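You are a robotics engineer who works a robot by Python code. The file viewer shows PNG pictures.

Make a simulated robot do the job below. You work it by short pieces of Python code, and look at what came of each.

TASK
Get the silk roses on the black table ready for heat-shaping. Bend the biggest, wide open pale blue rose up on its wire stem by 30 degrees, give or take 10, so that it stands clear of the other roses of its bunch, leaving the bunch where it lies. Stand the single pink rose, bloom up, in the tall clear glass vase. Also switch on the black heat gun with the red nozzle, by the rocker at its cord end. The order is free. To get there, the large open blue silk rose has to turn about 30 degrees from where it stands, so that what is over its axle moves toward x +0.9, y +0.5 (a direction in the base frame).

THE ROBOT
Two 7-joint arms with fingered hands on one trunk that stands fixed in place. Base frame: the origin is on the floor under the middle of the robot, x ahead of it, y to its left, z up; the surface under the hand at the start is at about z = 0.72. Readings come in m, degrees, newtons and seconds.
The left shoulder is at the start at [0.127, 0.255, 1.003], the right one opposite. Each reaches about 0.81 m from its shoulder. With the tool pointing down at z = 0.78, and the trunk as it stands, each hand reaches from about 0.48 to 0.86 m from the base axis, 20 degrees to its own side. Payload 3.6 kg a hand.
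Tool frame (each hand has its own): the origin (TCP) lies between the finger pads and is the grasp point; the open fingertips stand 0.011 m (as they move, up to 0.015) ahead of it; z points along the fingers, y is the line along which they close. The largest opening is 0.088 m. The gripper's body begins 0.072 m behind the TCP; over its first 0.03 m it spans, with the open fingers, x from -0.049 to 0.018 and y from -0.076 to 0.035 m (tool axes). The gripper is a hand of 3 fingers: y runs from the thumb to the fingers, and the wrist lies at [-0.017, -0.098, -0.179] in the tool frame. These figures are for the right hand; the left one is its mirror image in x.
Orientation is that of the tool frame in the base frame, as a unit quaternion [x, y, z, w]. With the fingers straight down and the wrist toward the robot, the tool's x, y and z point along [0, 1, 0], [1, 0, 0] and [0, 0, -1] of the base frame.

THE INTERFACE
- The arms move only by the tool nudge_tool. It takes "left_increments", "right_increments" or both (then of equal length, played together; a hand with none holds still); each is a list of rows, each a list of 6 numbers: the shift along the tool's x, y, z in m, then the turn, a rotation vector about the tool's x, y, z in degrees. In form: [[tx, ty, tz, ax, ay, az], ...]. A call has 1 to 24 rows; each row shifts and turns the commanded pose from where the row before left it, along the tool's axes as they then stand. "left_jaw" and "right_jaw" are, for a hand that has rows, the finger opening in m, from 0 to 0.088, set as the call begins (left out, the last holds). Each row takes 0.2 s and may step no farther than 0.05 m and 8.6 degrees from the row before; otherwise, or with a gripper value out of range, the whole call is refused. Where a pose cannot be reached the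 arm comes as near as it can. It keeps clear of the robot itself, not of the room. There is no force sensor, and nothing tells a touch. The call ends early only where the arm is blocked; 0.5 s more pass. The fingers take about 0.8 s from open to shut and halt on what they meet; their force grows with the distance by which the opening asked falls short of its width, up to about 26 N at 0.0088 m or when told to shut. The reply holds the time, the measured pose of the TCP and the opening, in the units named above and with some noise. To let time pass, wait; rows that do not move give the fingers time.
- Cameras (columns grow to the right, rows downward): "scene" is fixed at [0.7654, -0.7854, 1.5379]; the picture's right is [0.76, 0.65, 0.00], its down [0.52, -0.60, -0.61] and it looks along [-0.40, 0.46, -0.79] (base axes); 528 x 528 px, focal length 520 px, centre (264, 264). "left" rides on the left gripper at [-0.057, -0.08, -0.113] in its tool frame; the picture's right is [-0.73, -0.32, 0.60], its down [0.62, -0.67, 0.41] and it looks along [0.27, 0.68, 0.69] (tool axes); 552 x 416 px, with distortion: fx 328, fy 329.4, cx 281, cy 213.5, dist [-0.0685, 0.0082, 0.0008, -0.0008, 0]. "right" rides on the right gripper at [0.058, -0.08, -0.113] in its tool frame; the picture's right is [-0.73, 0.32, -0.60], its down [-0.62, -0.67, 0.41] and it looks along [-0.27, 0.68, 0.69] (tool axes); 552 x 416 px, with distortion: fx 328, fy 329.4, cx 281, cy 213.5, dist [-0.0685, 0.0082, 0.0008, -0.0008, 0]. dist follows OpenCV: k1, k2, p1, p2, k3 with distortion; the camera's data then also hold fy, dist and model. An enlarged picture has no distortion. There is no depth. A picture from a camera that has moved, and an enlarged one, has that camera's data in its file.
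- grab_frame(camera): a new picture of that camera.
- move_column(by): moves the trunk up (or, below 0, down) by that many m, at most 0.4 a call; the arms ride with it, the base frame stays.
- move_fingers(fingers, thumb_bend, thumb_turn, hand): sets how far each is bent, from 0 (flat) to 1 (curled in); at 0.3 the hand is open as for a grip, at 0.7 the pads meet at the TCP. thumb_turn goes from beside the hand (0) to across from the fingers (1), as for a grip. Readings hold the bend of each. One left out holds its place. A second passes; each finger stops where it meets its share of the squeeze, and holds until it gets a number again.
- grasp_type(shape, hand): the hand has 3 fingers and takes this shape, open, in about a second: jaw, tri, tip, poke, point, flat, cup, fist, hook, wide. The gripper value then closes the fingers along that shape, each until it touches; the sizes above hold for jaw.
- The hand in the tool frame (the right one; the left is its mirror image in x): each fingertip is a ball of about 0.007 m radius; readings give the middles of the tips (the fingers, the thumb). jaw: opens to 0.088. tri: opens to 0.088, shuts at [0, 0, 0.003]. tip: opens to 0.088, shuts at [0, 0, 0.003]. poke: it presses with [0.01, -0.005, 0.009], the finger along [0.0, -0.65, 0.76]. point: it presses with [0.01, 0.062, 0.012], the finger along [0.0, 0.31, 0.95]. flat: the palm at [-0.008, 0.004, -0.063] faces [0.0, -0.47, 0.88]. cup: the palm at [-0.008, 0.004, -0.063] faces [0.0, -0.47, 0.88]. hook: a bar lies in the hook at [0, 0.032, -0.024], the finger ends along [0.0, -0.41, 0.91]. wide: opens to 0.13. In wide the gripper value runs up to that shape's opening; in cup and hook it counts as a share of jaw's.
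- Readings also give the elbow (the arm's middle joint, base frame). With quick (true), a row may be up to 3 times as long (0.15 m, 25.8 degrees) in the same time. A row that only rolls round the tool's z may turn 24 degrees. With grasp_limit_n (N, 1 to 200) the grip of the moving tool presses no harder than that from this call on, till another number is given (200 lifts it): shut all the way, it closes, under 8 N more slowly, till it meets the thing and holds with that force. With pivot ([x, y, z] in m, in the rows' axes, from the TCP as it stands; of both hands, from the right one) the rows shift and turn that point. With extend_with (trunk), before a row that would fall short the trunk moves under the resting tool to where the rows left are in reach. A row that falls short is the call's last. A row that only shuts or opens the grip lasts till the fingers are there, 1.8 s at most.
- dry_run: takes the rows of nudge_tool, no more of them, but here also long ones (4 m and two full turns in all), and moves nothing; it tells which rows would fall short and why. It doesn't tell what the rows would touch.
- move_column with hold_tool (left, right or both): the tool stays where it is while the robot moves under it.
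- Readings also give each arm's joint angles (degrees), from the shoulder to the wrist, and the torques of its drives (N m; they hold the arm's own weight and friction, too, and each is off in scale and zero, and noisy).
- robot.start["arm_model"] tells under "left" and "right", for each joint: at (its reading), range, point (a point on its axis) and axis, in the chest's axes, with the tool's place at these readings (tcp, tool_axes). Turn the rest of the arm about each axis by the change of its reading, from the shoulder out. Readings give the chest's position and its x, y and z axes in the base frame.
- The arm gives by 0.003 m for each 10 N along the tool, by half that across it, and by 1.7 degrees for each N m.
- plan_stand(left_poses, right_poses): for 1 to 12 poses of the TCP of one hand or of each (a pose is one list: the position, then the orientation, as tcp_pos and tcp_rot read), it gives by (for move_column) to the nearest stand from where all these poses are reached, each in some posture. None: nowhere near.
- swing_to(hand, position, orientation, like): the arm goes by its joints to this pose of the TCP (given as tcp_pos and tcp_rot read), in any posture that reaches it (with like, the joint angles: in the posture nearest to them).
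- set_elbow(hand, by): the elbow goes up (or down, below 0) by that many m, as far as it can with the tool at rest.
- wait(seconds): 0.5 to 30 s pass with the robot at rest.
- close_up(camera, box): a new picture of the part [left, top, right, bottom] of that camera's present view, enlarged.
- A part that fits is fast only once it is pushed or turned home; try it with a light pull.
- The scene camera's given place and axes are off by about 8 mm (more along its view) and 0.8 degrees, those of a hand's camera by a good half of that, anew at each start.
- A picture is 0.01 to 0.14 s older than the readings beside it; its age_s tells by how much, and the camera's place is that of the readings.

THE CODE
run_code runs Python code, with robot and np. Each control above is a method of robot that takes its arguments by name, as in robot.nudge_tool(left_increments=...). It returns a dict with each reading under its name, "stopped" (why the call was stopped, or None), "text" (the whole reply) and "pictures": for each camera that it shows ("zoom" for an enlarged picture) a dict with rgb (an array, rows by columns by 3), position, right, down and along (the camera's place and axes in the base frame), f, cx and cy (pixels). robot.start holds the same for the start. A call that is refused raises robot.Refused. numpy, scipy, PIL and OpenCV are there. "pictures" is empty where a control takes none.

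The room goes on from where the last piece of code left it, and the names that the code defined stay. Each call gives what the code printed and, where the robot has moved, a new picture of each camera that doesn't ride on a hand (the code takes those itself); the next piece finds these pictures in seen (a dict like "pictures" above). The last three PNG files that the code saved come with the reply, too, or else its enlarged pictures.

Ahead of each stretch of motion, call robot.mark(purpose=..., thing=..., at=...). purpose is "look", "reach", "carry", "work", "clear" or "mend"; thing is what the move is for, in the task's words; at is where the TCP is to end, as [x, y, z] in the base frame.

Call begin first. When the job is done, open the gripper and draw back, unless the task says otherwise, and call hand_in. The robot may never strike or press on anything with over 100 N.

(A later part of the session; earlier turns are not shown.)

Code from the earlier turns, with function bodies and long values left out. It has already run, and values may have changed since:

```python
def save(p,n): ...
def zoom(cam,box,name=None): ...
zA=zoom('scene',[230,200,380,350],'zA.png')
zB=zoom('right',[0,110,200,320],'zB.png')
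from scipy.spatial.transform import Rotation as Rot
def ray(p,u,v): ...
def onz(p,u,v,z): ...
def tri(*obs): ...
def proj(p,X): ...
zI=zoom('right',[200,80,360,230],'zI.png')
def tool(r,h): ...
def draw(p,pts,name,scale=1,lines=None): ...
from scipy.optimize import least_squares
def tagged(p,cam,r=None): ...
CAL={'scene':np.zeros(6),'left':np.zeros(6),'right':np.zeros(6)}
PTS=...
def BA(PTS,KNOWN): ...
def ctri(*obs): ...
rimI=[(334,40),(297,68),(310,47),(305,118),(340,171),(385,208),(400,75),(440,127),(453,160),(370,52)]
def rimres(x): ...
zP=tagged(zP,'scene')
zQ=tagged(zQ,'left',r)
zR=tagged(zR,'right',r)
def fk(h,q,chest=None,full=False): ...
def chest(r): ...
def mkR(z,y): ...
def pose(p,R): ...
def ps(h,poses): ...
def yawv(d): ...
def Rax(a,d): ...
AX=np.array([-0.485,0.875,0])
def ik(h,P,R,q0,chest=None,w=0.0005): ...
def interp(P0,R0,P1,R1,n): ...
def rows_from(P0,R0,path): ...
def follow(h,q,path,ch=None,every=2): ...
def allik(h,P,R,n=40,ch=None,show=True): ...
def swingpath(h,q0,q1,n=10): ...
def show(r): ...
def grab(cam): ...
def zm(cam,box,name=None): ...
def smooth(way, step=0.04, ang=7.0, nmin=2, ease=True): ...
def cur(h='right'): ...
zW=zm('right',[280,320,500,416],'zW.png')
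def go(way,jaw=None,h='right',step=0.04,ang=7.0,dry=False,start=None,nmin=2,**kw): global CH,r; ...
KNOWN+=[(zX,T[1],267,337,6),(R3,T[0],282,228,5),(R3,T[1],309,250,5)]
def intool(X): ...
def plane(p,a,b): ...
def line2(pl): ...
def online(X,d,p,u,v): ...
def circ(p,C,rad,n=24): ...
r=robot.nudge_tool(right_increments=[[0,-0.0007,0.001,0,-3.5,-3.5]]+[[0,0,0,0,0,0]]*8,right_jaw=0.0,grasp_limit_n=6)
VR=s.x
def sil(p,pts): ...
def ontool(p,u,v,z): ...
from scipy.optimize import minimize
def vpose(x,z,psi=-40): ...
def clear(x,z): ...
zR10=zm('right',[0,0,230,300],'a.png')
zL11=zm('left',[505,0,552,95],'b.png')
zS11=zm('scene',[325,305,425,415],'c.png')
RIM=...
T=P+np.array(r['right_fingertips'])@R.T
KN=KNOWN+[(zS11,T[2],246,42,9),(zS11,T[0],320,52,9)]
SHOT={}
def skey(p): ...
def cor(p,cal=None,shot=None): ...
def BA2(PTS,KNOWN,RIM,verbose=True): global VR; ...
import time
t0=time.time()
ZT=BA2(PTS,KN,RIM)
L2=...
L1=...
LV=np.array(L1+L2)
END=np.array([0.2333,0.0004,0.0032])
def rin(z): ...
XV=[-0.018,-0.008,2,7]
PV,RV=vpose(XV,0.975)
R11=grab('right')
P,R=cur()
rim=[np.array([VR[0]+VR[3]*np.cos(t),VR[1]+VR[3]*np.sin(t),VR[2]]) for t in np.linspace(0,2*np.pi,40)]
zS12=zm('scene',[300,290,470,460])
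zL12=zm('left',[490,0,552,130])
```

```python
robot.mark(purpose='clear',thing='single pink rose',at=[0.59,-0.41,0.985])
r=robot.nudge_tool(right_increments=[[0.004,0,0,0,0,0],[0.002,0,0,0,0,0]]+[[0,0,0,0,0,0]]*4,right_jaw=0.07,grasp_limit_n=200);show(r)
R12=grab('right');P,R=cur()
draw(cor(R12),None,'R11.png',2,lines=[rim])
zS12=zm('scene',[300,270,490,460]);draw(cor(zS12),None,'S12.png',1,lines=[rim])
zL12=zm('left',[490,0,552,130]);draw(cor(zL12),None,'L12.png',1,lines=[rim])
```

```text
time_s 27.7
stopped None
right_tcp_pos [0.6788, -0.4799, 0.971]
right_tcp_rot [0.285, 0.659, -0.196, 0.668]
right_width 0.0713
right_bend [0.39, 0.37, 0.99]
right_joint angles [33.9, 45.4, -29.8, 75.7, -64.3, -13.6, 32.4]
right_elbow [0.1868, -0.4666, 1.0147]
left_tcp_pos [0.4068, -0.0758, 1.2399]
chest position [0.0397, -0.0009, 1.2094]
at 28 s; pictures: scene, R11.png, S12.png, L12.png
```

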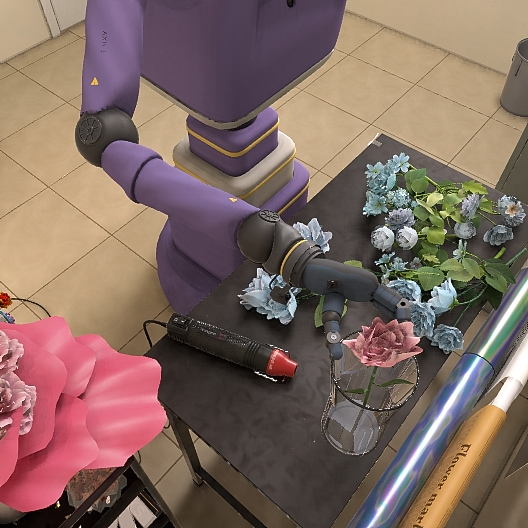

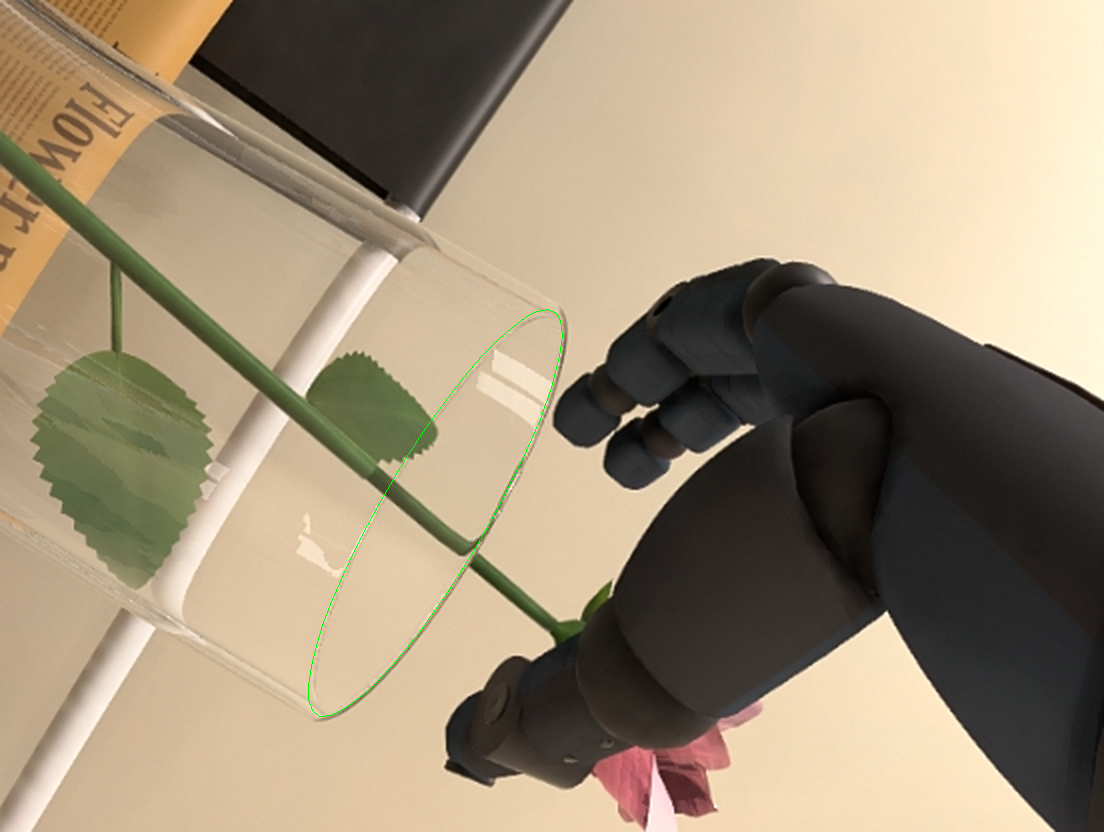

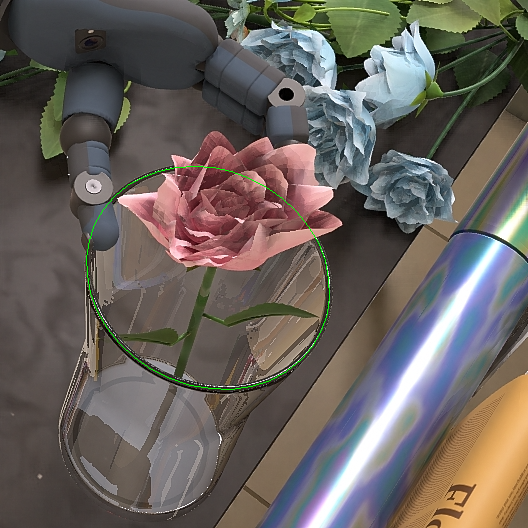

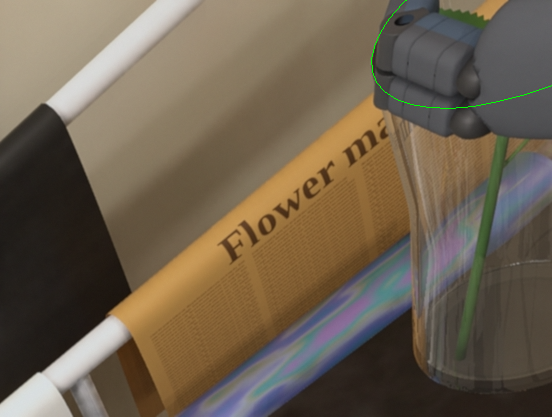

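```python
X,d=line2([plane(zP,(440,301),(230,266)),plane(zQ,(240,255),(500,287))]);print('stem',online(X,d,zP,440,301),online(X,d,zP,230,266),online(X,d,zQ,240,255),online(X,d,zQ,500,287),d)
X2,d2=line2([plane(zP,(230,266),(160,235)),plane(zQ,(400,274),(500,287))]);print('stem2',online(X2,d2,zP,230,266),online(X2,d2,zP,160,235),d2)
Sp=[(246,96),(233,183),(160,19),(15,260),(60,42),(196,88),(110,44),(0,110),(205,205),(140,232),(30,200),(0,225),(135,27)]
Rp=[(134,124),(258,162),(274,270),(268,335),(20,165),(80,383),(75,160),(0,175),(0,235),(25,200),(20,345),(185,358),(130,375),(0,335),(225,357)]
Wp=[(92,255),(110,290),(200,317),(250,290),(270,300),(317,245),(328,190),(282,156),(160,300),(305,175),(118,238)]
import itertools
for a,b,c in itertools.product(Sp,Rp,Wp):
    Xx,e=ctri((zP,*a),(zR,*b),(zW,*c))
    if e.max()<0.003: print(a,b,c,Xx,e.max().round(4))
print('pairs')
for b,c in itertools.product(Rp,Wp):
    Xx,e=ctri((zR,*b),(zW,*c))
    if e.max()<0.0012 and 0.74<Xx[2]<0.84: print(b,c,Xx,e.max().round(4))
B=np.array([0.445,-0.283,0.79])
for yaw in (119,-61):
    print(yaw);allik('right',B,Rax(AX,-15)@mkR([0,0,-1],yawv(yaw)),n=25)
```

```text
stem [ 0.5516 -0.2225  0.7321] [ 0.4872 -0.2628  0.7392] [ 0.5342 -0.2334  0.734 ] [ 0.4822 -0.2659  0.7398] [ 0.8445  0.5275 -0.0932]
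stem2 [ 0.4872 -0.2628  0.7393] [ 0.4632 -0.2737  0.7484] [ 0.8603  0.3897 -0.3287]
(160, 19) (75, 160) (282, 156) [ 0.4436 -0.2609  0.8395] 0.0013
(15, 260) (268, 335) (317, 245) [ 0.4497 -0.3406  0.795 ] 0.0028
pairs
(274, 270) (328, 190) [ 0.4653 -0.3242  0.8119] 0.0002
(274, 270) (305, 175) [ 0.4709 -0.3218  0.8014] 0.0007
(268, 335) (317, 245) [ 0.4483 -0.3383  0.7982] 0.0009
(80, 383) (200, 317) [ 0.402  -0.3023  0.7766] 0.0011
(80, 383) (160, 300) [ 0.4064 -0.2978  0.7581] 0.0002
(75, 160) (282, 156) [ 0.4429 -0.2614  0.8397] 0.0004
(20, 345) (92, 255) [ 0.4109 -0.2691  0.7438] 0.0003
(20, 345) (200, 317) [ 0.3963 -0.2846  0.7939] 0.0002
(20, 345) (160, 300) [ 0.4001 -0.2797  0.7774] 0.0007
(0, 335) (92, 255) [ 0.4083 -0.2639  0.7504] 0.0004
(0, 335) (200, 317) [ 0.3944 -0.2796  0.7986] 0.0003
(0, 335) (160, 300) [ 0.398  -0.2746  0.7828] 0.0006
119
[  25.   10.   12.   81.   45. -115. -124.] marg 0 elbow [ 0.19 -0.31  0.93] wrist [ 0.47 -0.38  0.97]
[  29.   37.  -25.   81.   82.  -88. -110.] marg 27 elbow [ 0.18 -0.43  0.98] wrist [ 0.47 -0.38  0.97]
[  37.   47.  -45.   81.   95.  -76. -110.] marg 39 elbow [ 0.19 -0.47  1.02] wrist [ 0.47 -0.38  0.97]
[  65.   54.  -91.   81.  121.  -56. -117.] marg 43 elbow [ 0.23 -0.49  1.1 ] wrist [ 0.47 -0.38  0.97]
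[ 98.  -6. 147.  81. -98. -74. 165.] marg 0 elbow [ 0.37 -0.24  1.2 ] wrist [ 0.47 -0.38  0.97]
[  25.   10.   12.   81. -135.  115.   56.] marg 0 elbow [ 0.19 -0.31  0.93] wrist [ 0.47 -0.38  0.97]
[  28.   35.  -22.   81. -101.   90.   69.] marg 25 elbow [ 0.18 -0.43  0.98] wrist [ 0.47 -0.38  0.97]
[ 40.  48. -49.  81. -82.  74.  70.] marg 41 elbow [ 0.2  -0.47  1.03] wrist [ 0.47 -0.38  0.97]
[ 55.  53. -74.  81. -69.  63.  67.] marg 52 elbow [ 0.22 -0.49  1.08] wrist [ 0.47 -0.38  0.97]
[ 72. -23. 102.  81. 119. 106.  -9.] marg 0 elbow [ 0.33 -0.16  1.09] wrist [ 0.47 -0.38  0.97]
[ 70.  54. -98.  81. -55.  54.  61.] marg 49 elbow [ 0.24 -0.49  1.12] wrist [ 0.47 -0.38  0.97]
[  89.   48. -130.   81.  -30.   44.   47.] marg 17 elbow [ 0.28 -0.47  1.17] wrist [ 0.47 -0.38  0.97]
[  98.   42. -147.   81.   -9.   41.   34.] marg 0 elbow [ 0.3  -0.45  1.19] wrist [ 0.47 -0.38  0.97]
[ 98.  -6. 147.  81.  82.  74. -15.] marg 0 elbow [ 0.37 -0.24  1.2 ] wrist [ 0.47 -0.38  0.97]
-61
[  2.   8. -11. 113. -25. -84.  76.] marg 31 elbow [ 0.07 -0.29  0.9 ] wrist [ 0.34 -0.23  0.96]
[  3. -23.  13. 113. -37. -67.  47.] marg 0 elbow [ 0.07 -0.14  0.92] wrist [ 0.34 -0.23  0.96]
[ 21.  40. -47. 113.  -1. -93. 114.] marg 22 elbow [ 0.14 -0.44  0.97] wrist [ 0.34 -0.23  0.96]
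[ 43.  48. -76. 113.  11. -91. 133.] marg 24 elbow [ 0.2  -0.47  1.03] wrist [ 0.34 -0.23  0.96]
[  88.   40. -133.  113.   30.  -79.  166.] marg 6 elbow [ 0.3  -0.44  1.15] wrist [ 0.34 -0.23  0.96]
[  7.  22. -23. 113. 164.  90. -89.] marg 0 elbow [ 0.09 -0.36  0.91] wrist [ 0.34 -0.23  0.96]
[   3.  -23.   13.  113.  143.   67. -133.] marg 0 elbow [ 0.07 -0.14  0.92] wrist [ 0.34 -0.23  0.96]
[  55.   49.  -91.  113. -164.   90.  -39.] marg 0 elbow [ 0.23 -0.47  1.06] wrist [ 0.34 -0.23  0.96]
[  76.   46. -117.  113. -155.   84.  -24.] marg 9 elbow [ 0.27 -0.46  1.12] wrist [ 0.34 -0.23  0.96]
[  97.   31. -147.  113. -146.   72.   -3.] marg 0 elbow [ 0.33 -0.4   1.19] wrist [ 0.34 -0.23  0.96]
at 28 s; pictures: none, as the robot has not moved
```

```python
SA=[(165,210),(177,207),(253,275),(230,335),(249,272),(143,268),(205,280),(325,280),(285,328),(372,312),(97,200),(177,118),(105,240),(200,437),(28,336),(235,365),(163,360)]
RB=[(127,275),(178,303),(276,215),(220,200),(215,250),(192,185),(225,203),(228,147),(367,225),(240,393),(160,322),(240,335),(320,268),(320,355),(100,340),(40,342),(103,275),(35,283),(270,172)]
for a in SA:
    for b in RB:
        Xx,e=ctri((zA,*a),(zB,*b))
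        if e[0]<0.0015 and 0.73<Xx[2]<0.83: print(a,b,Xx,e[0].round(4))
print([onz(cor(zP),*q,0.795) for q in [(60,42),(110,44),(20,90)]])
U=np.array([0.875,0.485,0]);A=np.array([-0.485,0.875,0])
B=np.array([0.445,-0.285,0.79])
RB0=Rax(A,-20)@mkR([0,0,-1],-A)
PREB=B-0.11*RB0[:,2]
P,R=cur();Rh=interp(P,R,P,RB0,10)
way=[(P-0.075*R[:,2]+[0,0,0.008],R),(np.array([0.52,-0.36,0.985]),Rh[2][1]),(PREB+[0.01,-0.01,0.04],Rh[7][1]),(PREB,RB0)]
pp=smooth([(P,R)]+way,step=0.04,ang=8);print(len(pp))
q=follow('right',r['right_joint angles'],pp+[(B,RB0)])
print(robot.dry_run(right_increments=rows_from(P,R,(pp+[(B,RB0)])[-24:]))['text'])
```

```text
(165, 210) (127, 275) [ 0.4147 -0.3307  0.7643] 0.0009
(165, 210) (103, 275) [ 0.4102 -0.3219  0.753 ] 0.0012
(253, 275) (220, 200) [ 0.4789 -0.3375  0.772 ] 0.0003
(253, 275) (225, 203) [ 0.4792 -0.3398  0.7737] 0.0011
(249, 272) (220, 200) [ 0.4774 -0.3383  0.7746] 0.0008
(249, 272) (225, 203) [ 0.4777 -0.3407  0.7763] 0.0006
(143, 268) (178, 303) [ 0.4221 -0.3586  0.7482] 0.0015
(325, 280) (228, 147) [ 0.5101 -0.3181  0.7754] 0.0008
(285, 328) (220, 200) [ 0.4975 -0.331   0.7334] 0.0001
(285, 328) (225, 203) [ 0.4977 -0.3337  0.7354] 0.0014
(97, 200) (160, 322) [ 0.3958 -0.3634  0.79  ] 0.0011
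(97, 200) (100, 340) [ 0.3806 -0.3453  0.7594] 0.0004
(105, 240) (160, 322) [ 0.4025 -0.3624  0.7617] 0.0011
(28, 336) (240, 393) [ 0.3996 -0.4221  0.7369] 0.0003
(163, 360) (320, 268) [ 0.4778 -0.41    0.7778] 0.0008
[array([ 0.4029, -0.2579,  0.795 ]), array([ 0.4171, -0.2472,  0.795 ]), array([ 0.4058, -0.2843,  0.795 ])]
20
0 [ 32.  48. -33.  81. -58. -19.  28.] 0.0 0.0 elbow [ 0.18 -0.48  1.02] wrist [ 0.46 -0.43  0.98]
2 [ 25.  53. -35. 101. -45. -36.  20.] 0.0 0.0 elbow [ 0.14 -0.49  1.03] wrist [ 0.41 -0.37  1.  ]
4 [ 19.  50. -33. 114. -39. -53.  21.] 0.0 0.0 elbow [ 0.13 -0.48  1.01] wrist [ 0.37 -0.32  1.01]
6 [ 16.  44. -30. 122. -37. -67.  23.] 0.0 0.0 elbow [ 0.12 -0.46  0.98] wrist [ 0.35 -0.28  1.03]
8 [ 14.  37. -27. 128. -36. -78.  27.] 0.0 0.0 elbow [ 0.12 -0.43  0.96] wrist [ 0.33 -0.25  1.04]
10 [ 11.  30. -24. 132. -36. -86.  32.] 0.0 0.0 elbow [ 0.11 -0.4   0.94] wrist [ 0.31 -0.23  1.06]
12 [  8.  24. -20. 135. -36. -92.  39.] 0.0 0.0 elbow [ 0.1  -0.37  0.92] wrist [ 0.3  -0.23  1.06]
14 [  5.  17. -16. 136. -33. -96.  46.] 0.0 0.0 elbow [ 0.08 -0.34  0.91] wrist [ 0.3  -0.23  1.07]
16 [  3.  11. -10. 136. -29. -97.  53.] 0.0 0.0 elbow [ 0.07 -0.31  0.9 ] wrist [ 0.3  -0.24  1.07]
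18 [  1.   5.  -3. 135. -23. -96.  61.] 0.0 0.0 elbow [ 0.06 -0.28  0.9 ] wrist [ 0.3  -0.25  1.06]
20 [ -1.   2.  -5. 114. -26. -76.  73.] 0.0 0.0 elbow [ 0.05 -0.26  0.89] wrist [ 0.33 -0.24  0.95]
every row is in reach
right fingertips at the last pose, as now bent (base frame): [[0.474, -0.318, 0.789], [0.457, -0.327, 0.783], [0.424, -0.249, 0.787]]
at 28 s; pictures: scene
```

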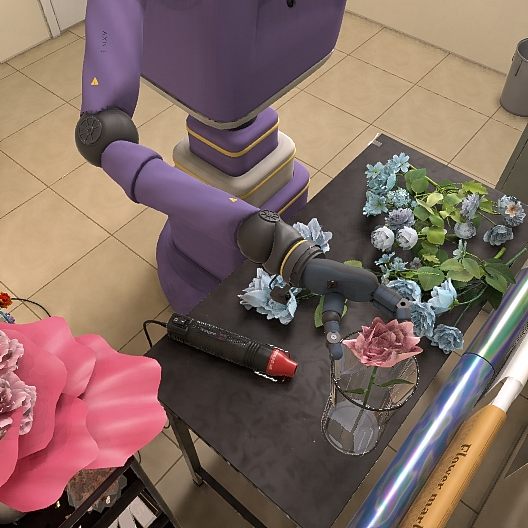

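```python
RB0=Rax(A,-15)@mkR([0,0,-1],-A)
PREB=B-0.105*RB0[:,2]
P,R=cur();Rh=interp(P,R,P,RB0,10)
way=[(P-0.075*R[:,2]+[0,0,0.008],R),(np.array([0.52,-0.36,0.98]),Rh[2][1]),(PREB+[0.015,-0.012,0.04],Rh[7][1]),(PREB,RB0)]
robot.mark(purpose='reach',thing='biggest wide open pale blue rose',at=[float(x) for x in B])
pp=go(way,jaw=0.088,step=0.04,ang=7.6)
r=robot.grasp_type(shape='wide',hand='right');show(r);print(r['right_fingertips'])
R13=grab('right');draw(cor(R13),np.array([B]),'R13.png',2)
zS13=zm('scene',[230,190,400,360],'S13.png')
zV13=zm('scene',[300,290,470,460],'V13.png')
```

```text
rows 21 t 33.0 stopped None pos [ 0.4203 -0.3001  0.8903] err [-0.0009 -0.0019 -0.0011] ang 0.28 w 0.0829 q [4.9, 8.0, -6.4, 132.1, -22.0, -102.6, 64.1] elbow [0.0804, -0.2962, 0.8977]
time_s 33.9
stopped None
right_tcp_pos [0.4201, -0.3001, 0.8903]
right_tcp_rot [0.959, 0.25, 0.127, -0.034]
right_width 0.1285
right_bend [0.15, 0.0, 1.0]
right_joint angles [4.8, 8.0, -6.5, 132.1, -22.0, -102.6, 64.1]
right_elbow [0.0804, -0.2962, 0.8977]
left_tcp_pos [0.4067, -0.0754, 1.2399]
chest position [0.0391, -0.0013, 1.2072]
[[0.0098, 0.0722, -0.0104], [-0.0098, 0.0728, -0.0102], [0.0, -0.0712, -0.0126]]
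at 34 s; pictures: scene, R13.png, S13.png, V13.png
```

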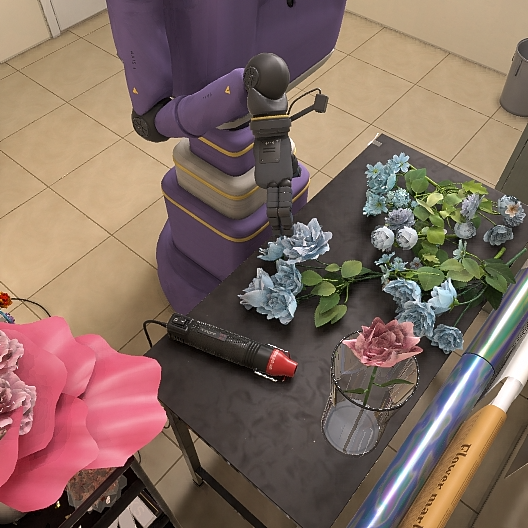

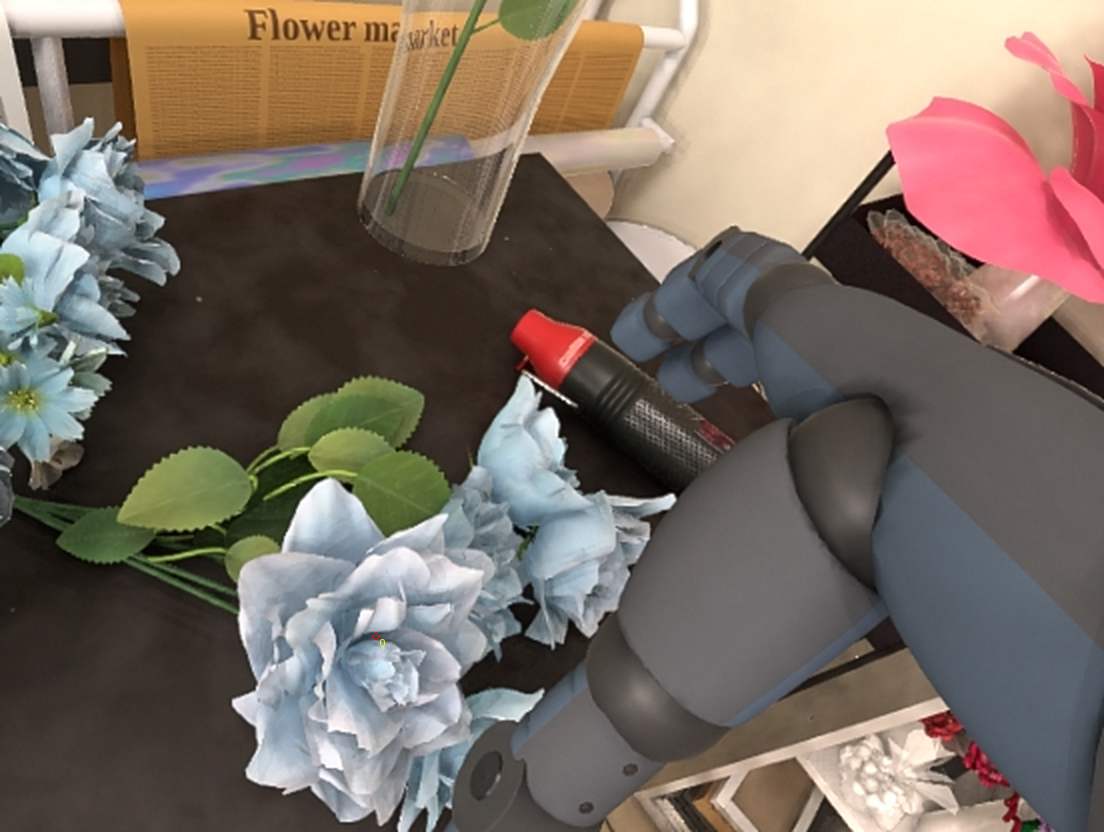

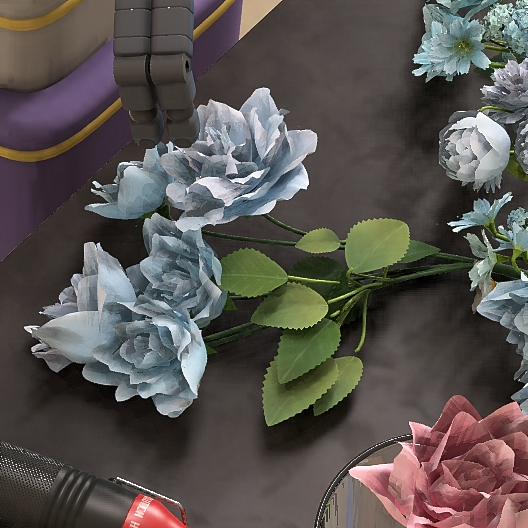

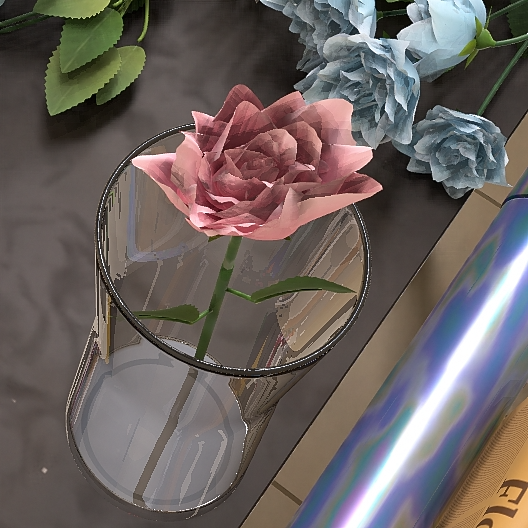

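```python
zR13=zm('right',[95,230,295,416],'a.png')
zR13b=zm('right',[0,215,150,330],'b.png')
zP13=zm('scene',[255,200,345,290],'c.png')
zQ13=zm('left',[465,175,552,275])
```

```text
at 34 s; pictures: a.png, b.png, c.png
```

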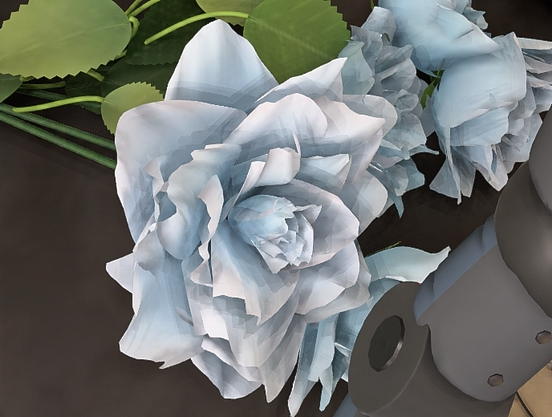

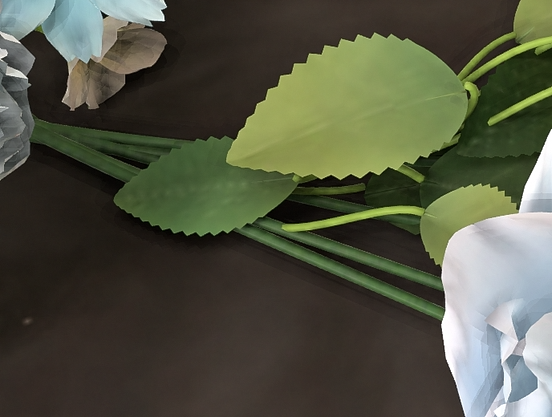

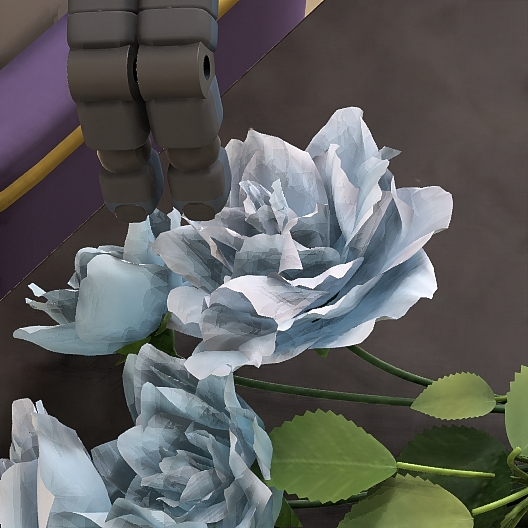

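```python
Sp=[(448,193),(435,293),(355,108),(401,152),(250,129),(228,143),(155,240),(168,300),(192,372),(262,362),(385,320),(268,208),(238,280)]
Rp=[(120,115),(218,20),(346,58),(395,108),(387,200),(368,298),(272,402),(228,398),(121,348),(106,266),(160,368),(283,232),(300,97),(382,125)]
tips=[]
for a in Sp:
    for b in Rp:
        Xx,e=ctri((zP13,*a),(zR13,*b))
        if e[0]<0.0022 and 0.76<Xx[2]<0.85: print(a,b,Xx,e[0].round(4),'tool',(RB0.T@(Xx-B)).round(3))
print('junction',[onz(cor(zR13b),33,128,z) for z in (0.728,0.73)],ctri((zR13b,33,128),(zR,213,50)))
print('stem',online(X,d,zR13b,240,228),online(X,d,zR13b,440,314))
```

```text
(448, 193) (120, 115) [ 0.4781 -0.2539  0.8201] 0.0005 tool [ 0.05  -0.011 -0.018]
(355, 108) (121, 348) [ 0.4278 -0.2311  0.8025] 0.0006 tool [ 0.014 -0.056 -0.009]
(401, 152) (106, 266) [ 0.4487 -0.2362  0.8013] 0.0002 tool [ 0.029 -0.041 -0.004]
(250, 129) (228, 398) [ 0.4011 -0.2486  0.7879] 0.0016 tool [-0.021 -0.053 -0.003]
(228, 143) (272, 402) [ 0.3952 -0.2567  0.7846] 0.0012 tool [-0.03  -0.049 -0.002]
(155, 240) (368, 298) [ 0.3996 -0.298   0.7771] 0.0001 tool [-0.048 -0.011  0.001]
(168, 300) (387, 200) [ 0.4213 -0.319   0.7846] 0.0003 tool [-0.037  0.018 -0.004]
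(192, 372) (395, 108) [ 0.4465 -0.3392  0.7898] 0.0005 tool [-0.024  0.048 -0.006]
(192, 372) (382, 125) [ 0.4442 -0.3348  0.783 ] 0.0003 tool [-0.026  0.043  0.   ]
(262, 362) (346, 58) [ 0.4671 -0.3292  0.8019] 0.0014 tool [ 0.001  0.049 -0.012]
(268, 208) (283, 232) [ 0.4299 -0.2798  0.7996] 0.0002 tool [-0.008 -0.012 -0.012]
junction [array([ 0.5817, -0.2076,  0.728 ]), array([ 0.5805, -0.2076,  0.73  ])] (array([ 0.5791, -0.2081,  0.7368]), array([0.0024, 0.0024]))
stem [ 0.5346 -0.2332  0.734 ] [ 0.4922 -0.2596  0.7387]
at 34 s; pictures: none, as the robot has not moved
```

```python
B1=B+RB0@np.array([0.001,-0.003,0.005])
robot.mark(purpose='reach',thing='biggest wide open pale blue rose',at=[float(x) for x in B1])
go([(B1,RB0)],step=0.024)
zS14=zm('scene',[230,190,400,360],'S14a.png')
r=robot.nudge_tool(right_increments=[[0,0,0,0,0,0]],right_jaw=0.0,grasp_limit_n=9);show(r);print(r['right_fingertips'])
R14=grab('right');draw(cor(R14),None,'R14.png',2)
zS14=zm('scene',[230,190,400,360],'S14.png')
```

```text
rows 6 t 35.5 stopped None pos [ 0.4445 -0.282   0.7855] err [-0.001  -0.0007  0.0001] ang 0.34 w 0.1301 q [2.5, 11.4, -14.2, 113.2, -22.9, -85.6, 80.3] elbow [0.0674, -0.3102, 0.897]
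time_s 40.0
stopped None
right_tcp_pos [0.4442, -0.2816, 0.7901]
right_tcp_rot [0.96, 0.248, 0.13, -0.019]
right_width 0.1022
right_bend [0.3, 0.0, 1.0]
right_joint angles [2.7, 11.3, -14.9, 113.3, -24.8, -85.9, 80.7]
right_elbow [0.0694, -0.3094, 0.8972]
left_tcp_pos [0.4069, -0.0751, 1.2396]
chest position [0.0388, -0.0, 1.2072]
[[0.0102, 0.0521, 0.002], [-0.0097, 0.0512, 0.0023], [0.0003, -0.0612, -0.0044]]
at 41 s; pictures: scene, S14a.png, R14.png, S14.png
```

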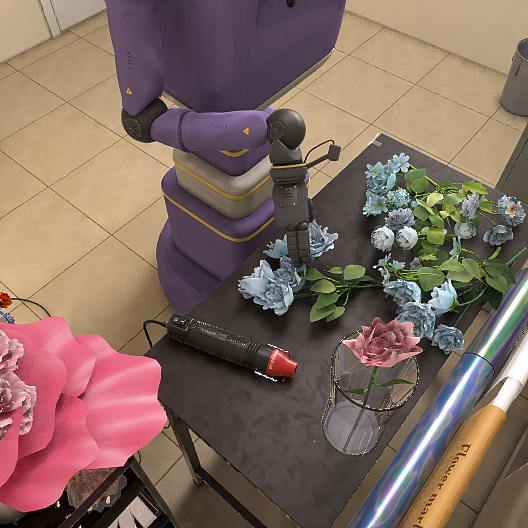

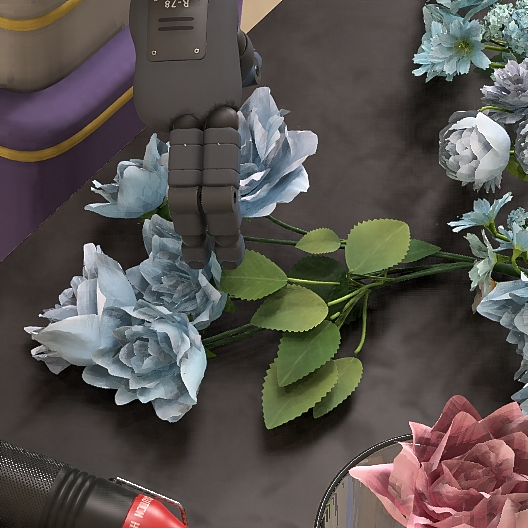

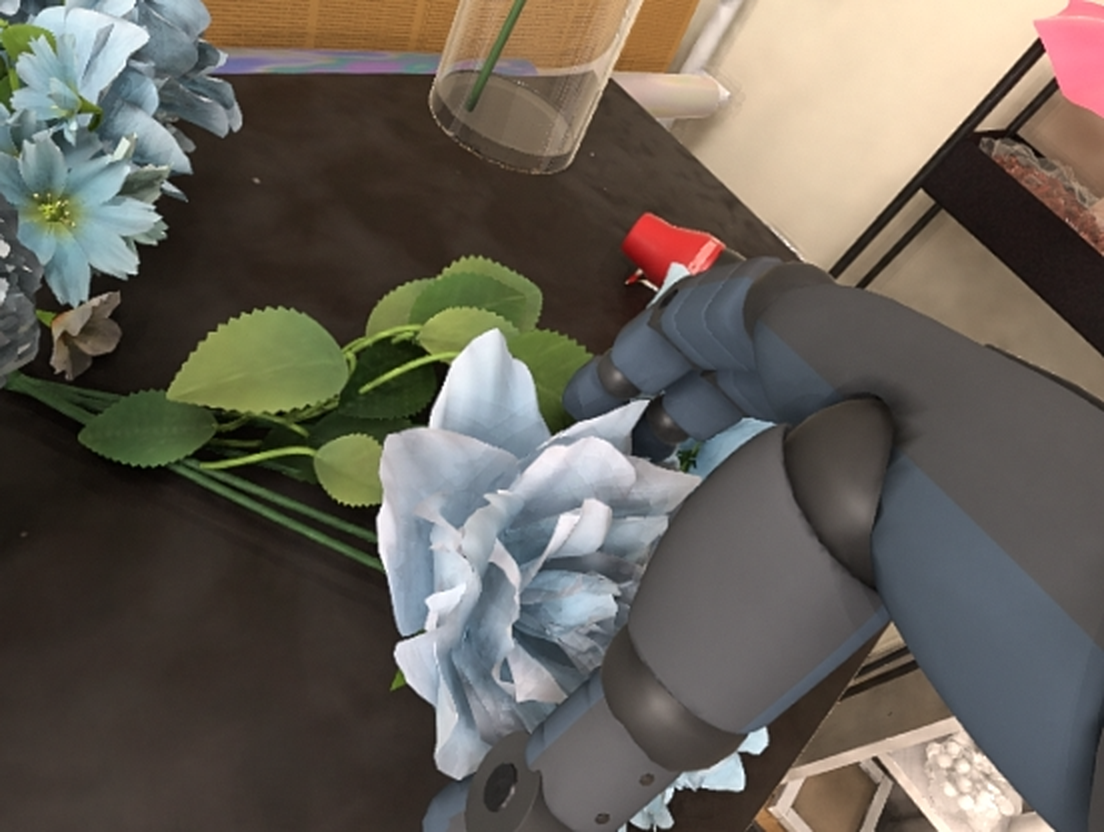

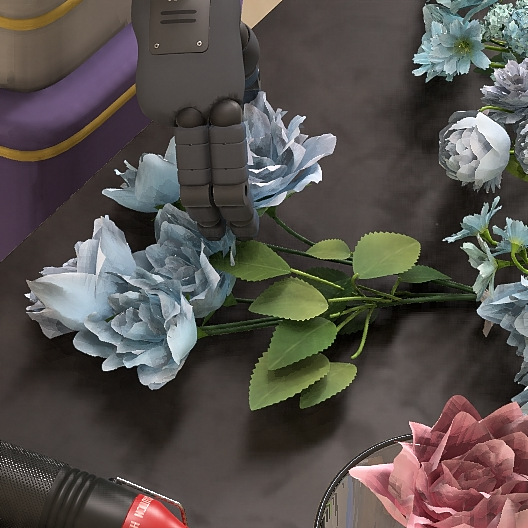

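```python
R15=grab('right');draw(cor(R15),None,'R15.png',2)
zS15=zm('scene',[230,200,390,360]);draw(cor(zS15),None,'S15.png',2)
L15=grab('left');draw(cor(L15),None,'L15.png',2)
print(r['right_joint torques'])
```

```text
[2.83, -0.52, -0.69, 2.96, 1.32, -0.14, 0.04]
at 41 s; pictures: R15.png, S15.png, L15.png
```

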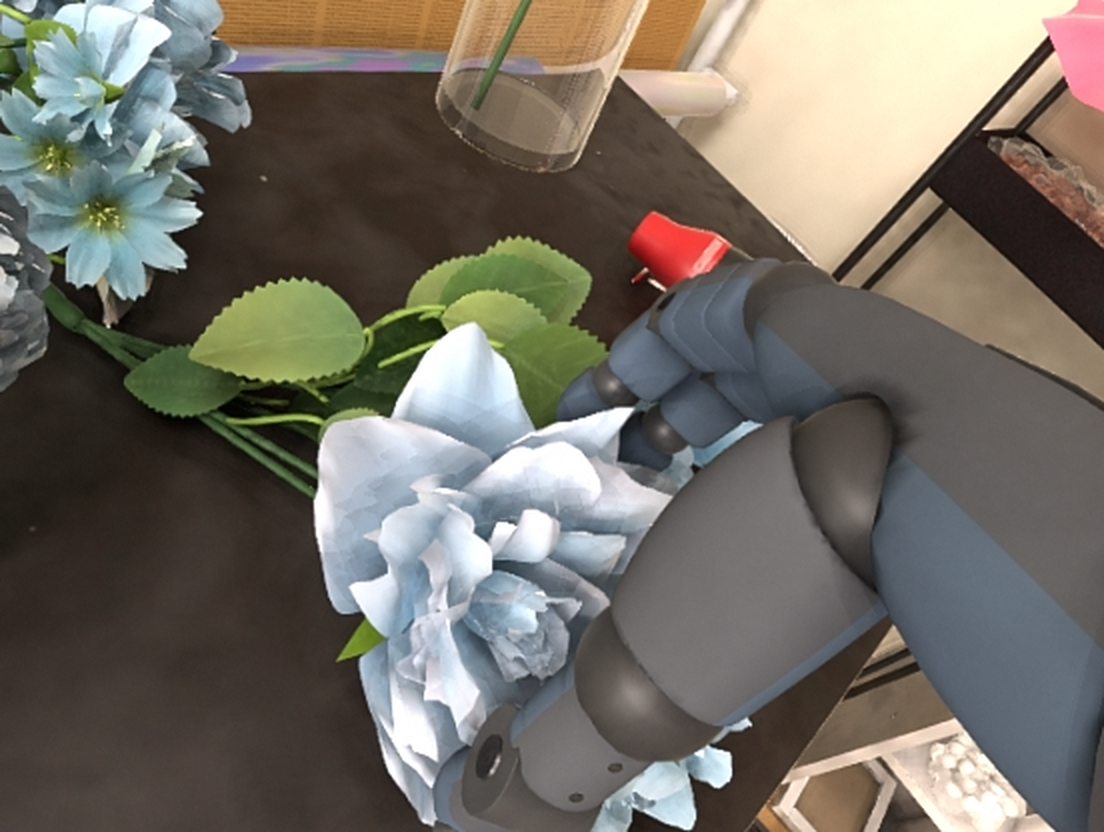

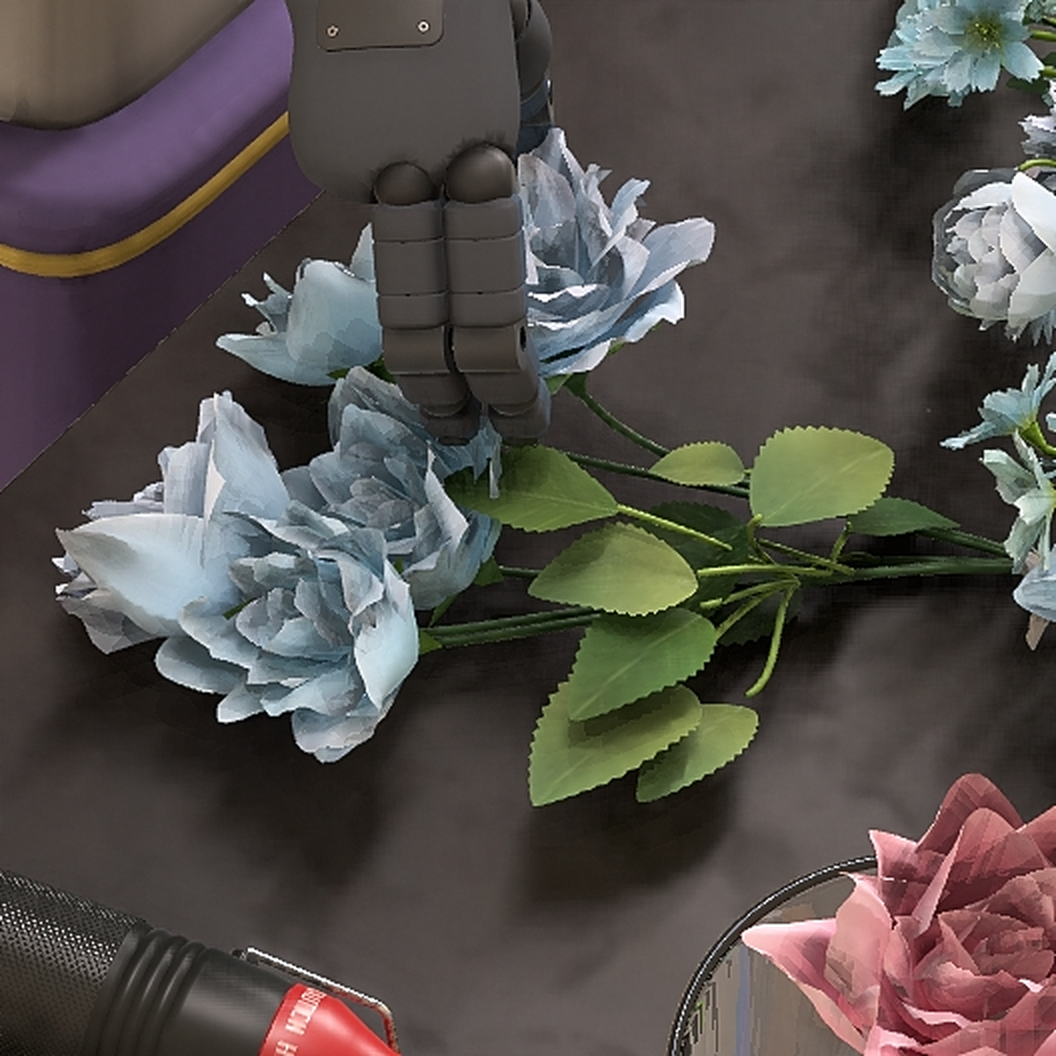

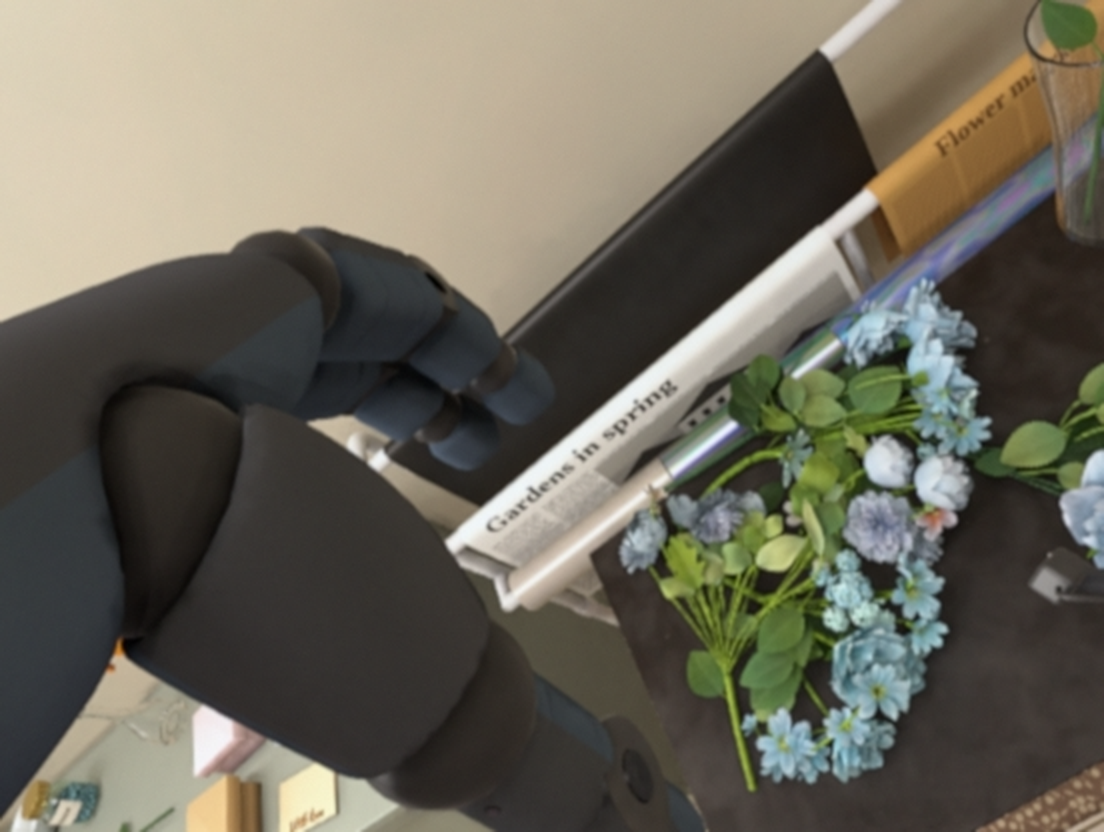

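```python
r=robot.wait(seconds=0.5);show(r);print(r['right_fingertips'],r['right_joint torques'])
zR16=zm('right',[10,100,330,340],'a.png')
zR16b=zm('right',[140,150,400,416],'b.png')
zS16=zm('scene',[280,210,390,320],'c.png')
```

```text
time_s 41.4
stopped None
right_tcp_pos [0.4454, -0.2807, 0.7905]
right_tcp_rot [0.959, 0.252, 0.129, -0.027]
right_width 0.0815
right_bend [0.37, 0.38, 0.98]
right_joint angles [2.8, 11.5, -14.6, 113.6, -23.5, -85.8, 80.0]
right_elbow [0.0717, -0.3109, 0.8977]
left_tcp_pos [0.407, -0.0754, 1.2394]
chest position [0.0385, -0.0005, 1.2069]
[[0.0099, 0.0428, 0.0032], [-0.0102, 0.043, 0.0035], [-0.0013, -0.0524, 0.0003]] [2.06, 0.42, 0.47, 1.85, 0.74, -0.56, 0.21]
at 41 s; pictures: scene, a.png, b.png, c.png
```

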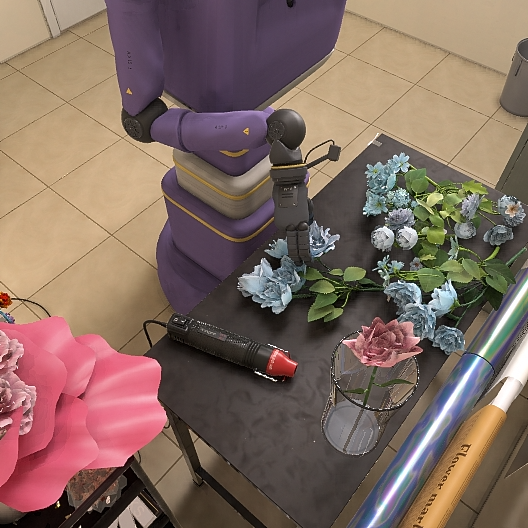

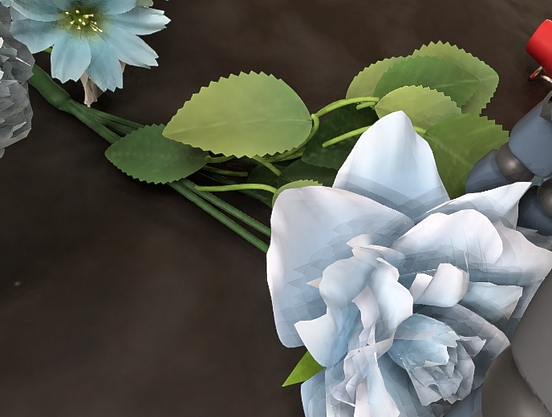

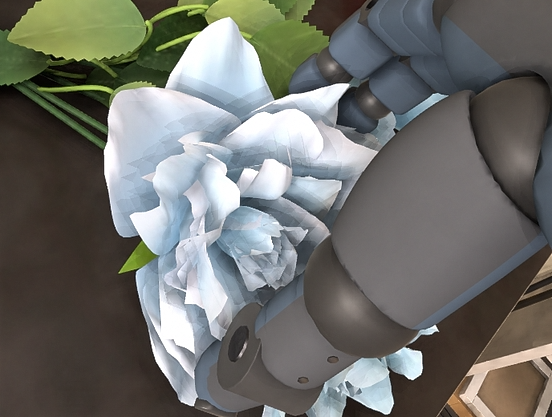

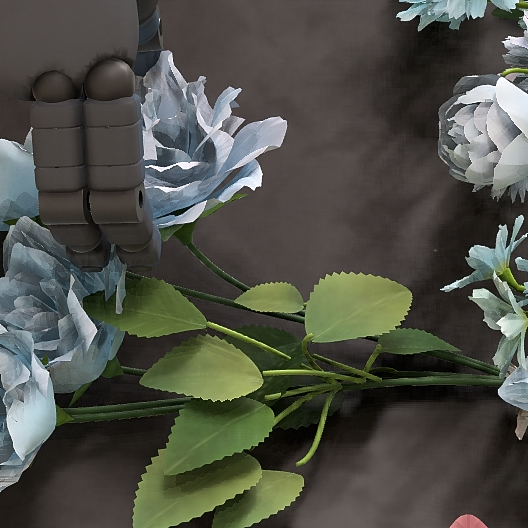

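```python
def kabsch(Aa,Bb):
    Aa=np.array(Aa);Bb=np.array(Bb);ca,cb=Aa.mean(0),Bb.mean(0);Uu,S_,Vt=np.linalg.svd((Bb-cb).T@(Aa-ca));D=np.diag([1,1,np.linalg.det(Uu@Vt)]);Rk=Uu@D@Vt
    return Rk,cb-Rk@ca,np.linalg.norm((Aa-ca)@Rk.T+cb-Bb,axis=1)
REF=dict(Atip=ctri((zP,402,245),(zQ,219,197),(zR,197,97),(zR13b,227,162)),Abase=ctri((zP,303,327),(zQ,398,88),(zR,287,172),(zR13b,468,90)),
 Dtip=ctri((zP,458,293),(zQ,137,255),(zR13b,114,201)),Sbase=ctri((zP,288,280),(zQ,396,200),(zR13b,424,211)),Btip=ctri((zA,304,447),(zB,338,194),(R13,211.5,198)),Pend=ctri((zP13,493,475),(zR13,146,42)),
 pA=ctri((zP13,448,193),(zR13,120,115),(zR,134,124)),pB=ctri((zP13,435,293),(zR13,218,20),(zR,258,162)))
for k,v in REF.items(): print(k,*v)
NOW=dict(Atip=ctri((zR16,163,133),(zS16,411,293)),Abase=ctri((zR16,313,119),(zS16,306,338)),Dtip=ctri((zR16,105,154),(zS16,461,350)),Sbase=ctri((zR16,277,190),(zS16,304,305)),Btip=ctri((zR16,498,78),(zS15,266,402)),Pend=ctri((zR16,323,145),(zS16,290,359)),
 pA=ctri((zR16,277,193),(zS16,284,121)),pB=ctri((zR16,402,111),(zS16,260,185)))
for k,v in NOW.items(): print(k,*v,v[0]-REF[k][0])
ks=['Atip','Abase','Dtip','Sbase','Btip','Pend']
Rk,tk,e=kabsch([REF[k][0] for k in ks],[NOW[k][0] for k in ks]);rv=Rot.from_matrix(Rk).as_rotvec(degrees=True);print(rv,'u,a,z',rv@U,rv@A,rv[2],e)
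J0=np.array([0.582,-0.207,0.729]);print('junction',Rk@J0+tk)
for k in ('pA','pB'): print(k,'in bunch frame',Rk.T@(NOW[k][0]-tk),'was',REF[k][0])
P,R=cur();T=P+np.array(r['right_fingertips'])@R.T;print('tips in bunch frame',(T-tk)@Rk)
```

```text
Atip [ 0.5368 -0.2343  0.7648] [0.0006 0.0001 0.0001 0.0007]
Abase [ 0.5316 -0.2843  0.7652] [0.001  0.0006 0.0012 0.0007]
Dtip [ 0.5547 -0.215   0.7318] [0.0002 0.0005 0.0003]
Sbase [ 0.5116 -0.2644  0.7537] [0.0001 0.0003 0.0003]
Btip [ 0.5503 -0.3871  0.7439] [0.     0.0005 0.0005]
Pend [ 0.527  -0.2878  0.7521] [0.0002 0.0002]
pA [ 0.4777 -0.2536  0.8198] [0.0004 0.0008 0.0007]
pB [ 0.4955 -0.2898  0.8196] [0.0024 0.0024 0.0006]
Atip [ 0.5541 -0.2433  0.7597] [0.0001 0.0001] [ 0.0173 -0.009  -0.005 ]
Abase [ 0.538  -0.2901  0.7667] [0.0007 0.0007] [ 0.0064 -0.0058  0.0015]
Dtip [ 0.5756 -0.2316  0.7283] [0.0002 0.0002] [ 0.021  -0.0166 -0.0034]
Sbase [ 0.5236 -0.269   0.7521] [0.0001 0.0001] [ 0.012  -0.0047 -0.0017]
Btip [ 0.5395 -0.395   0.761 ] [0.0023 0.0023] [-0.0107 -0.0079  0.0171]
Pend [ 0.5346 -0.2943  0.7542] [0. 0.] [ 0.0076 -0.0065  0.0021]
pA [ 0.4884 -0.2423  0.8108] [0.0007 0.0007] [ 0.0107  0.0113 -0.0089]
pB [ 0.4989 -0.2803  0.8179] [0.003 0.003] [ 0.0034  0.0095 -0.0018]
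[ -7.8064  -4.2846 -10.4542] u,a,z -8.908646867325269 0.03703341757838963 -10.454248845390827 [0.0018 0.0009 0.0013 0.0006 0.0015 0.0003]
junction [ 0.6048 -0.2287  0.7259]
pA in bunch frame [ 0.4776 -0.2527  0.8182] was [ 0.4777 -0.2536  0.8198]
pB in bunch frame [ 0.4952 -0.2887  0.8191] was [ 0.4955 -0.2898  0.8196]
tips in bunch frame [[ 0.4755 -0.3213  0.7889]
 [ 0.4604 -0.3332  0.7831]
 [ 0.4062 -0.2564  0.802 ]]
at 41 s; pictures: none, as the robot has not moved
```

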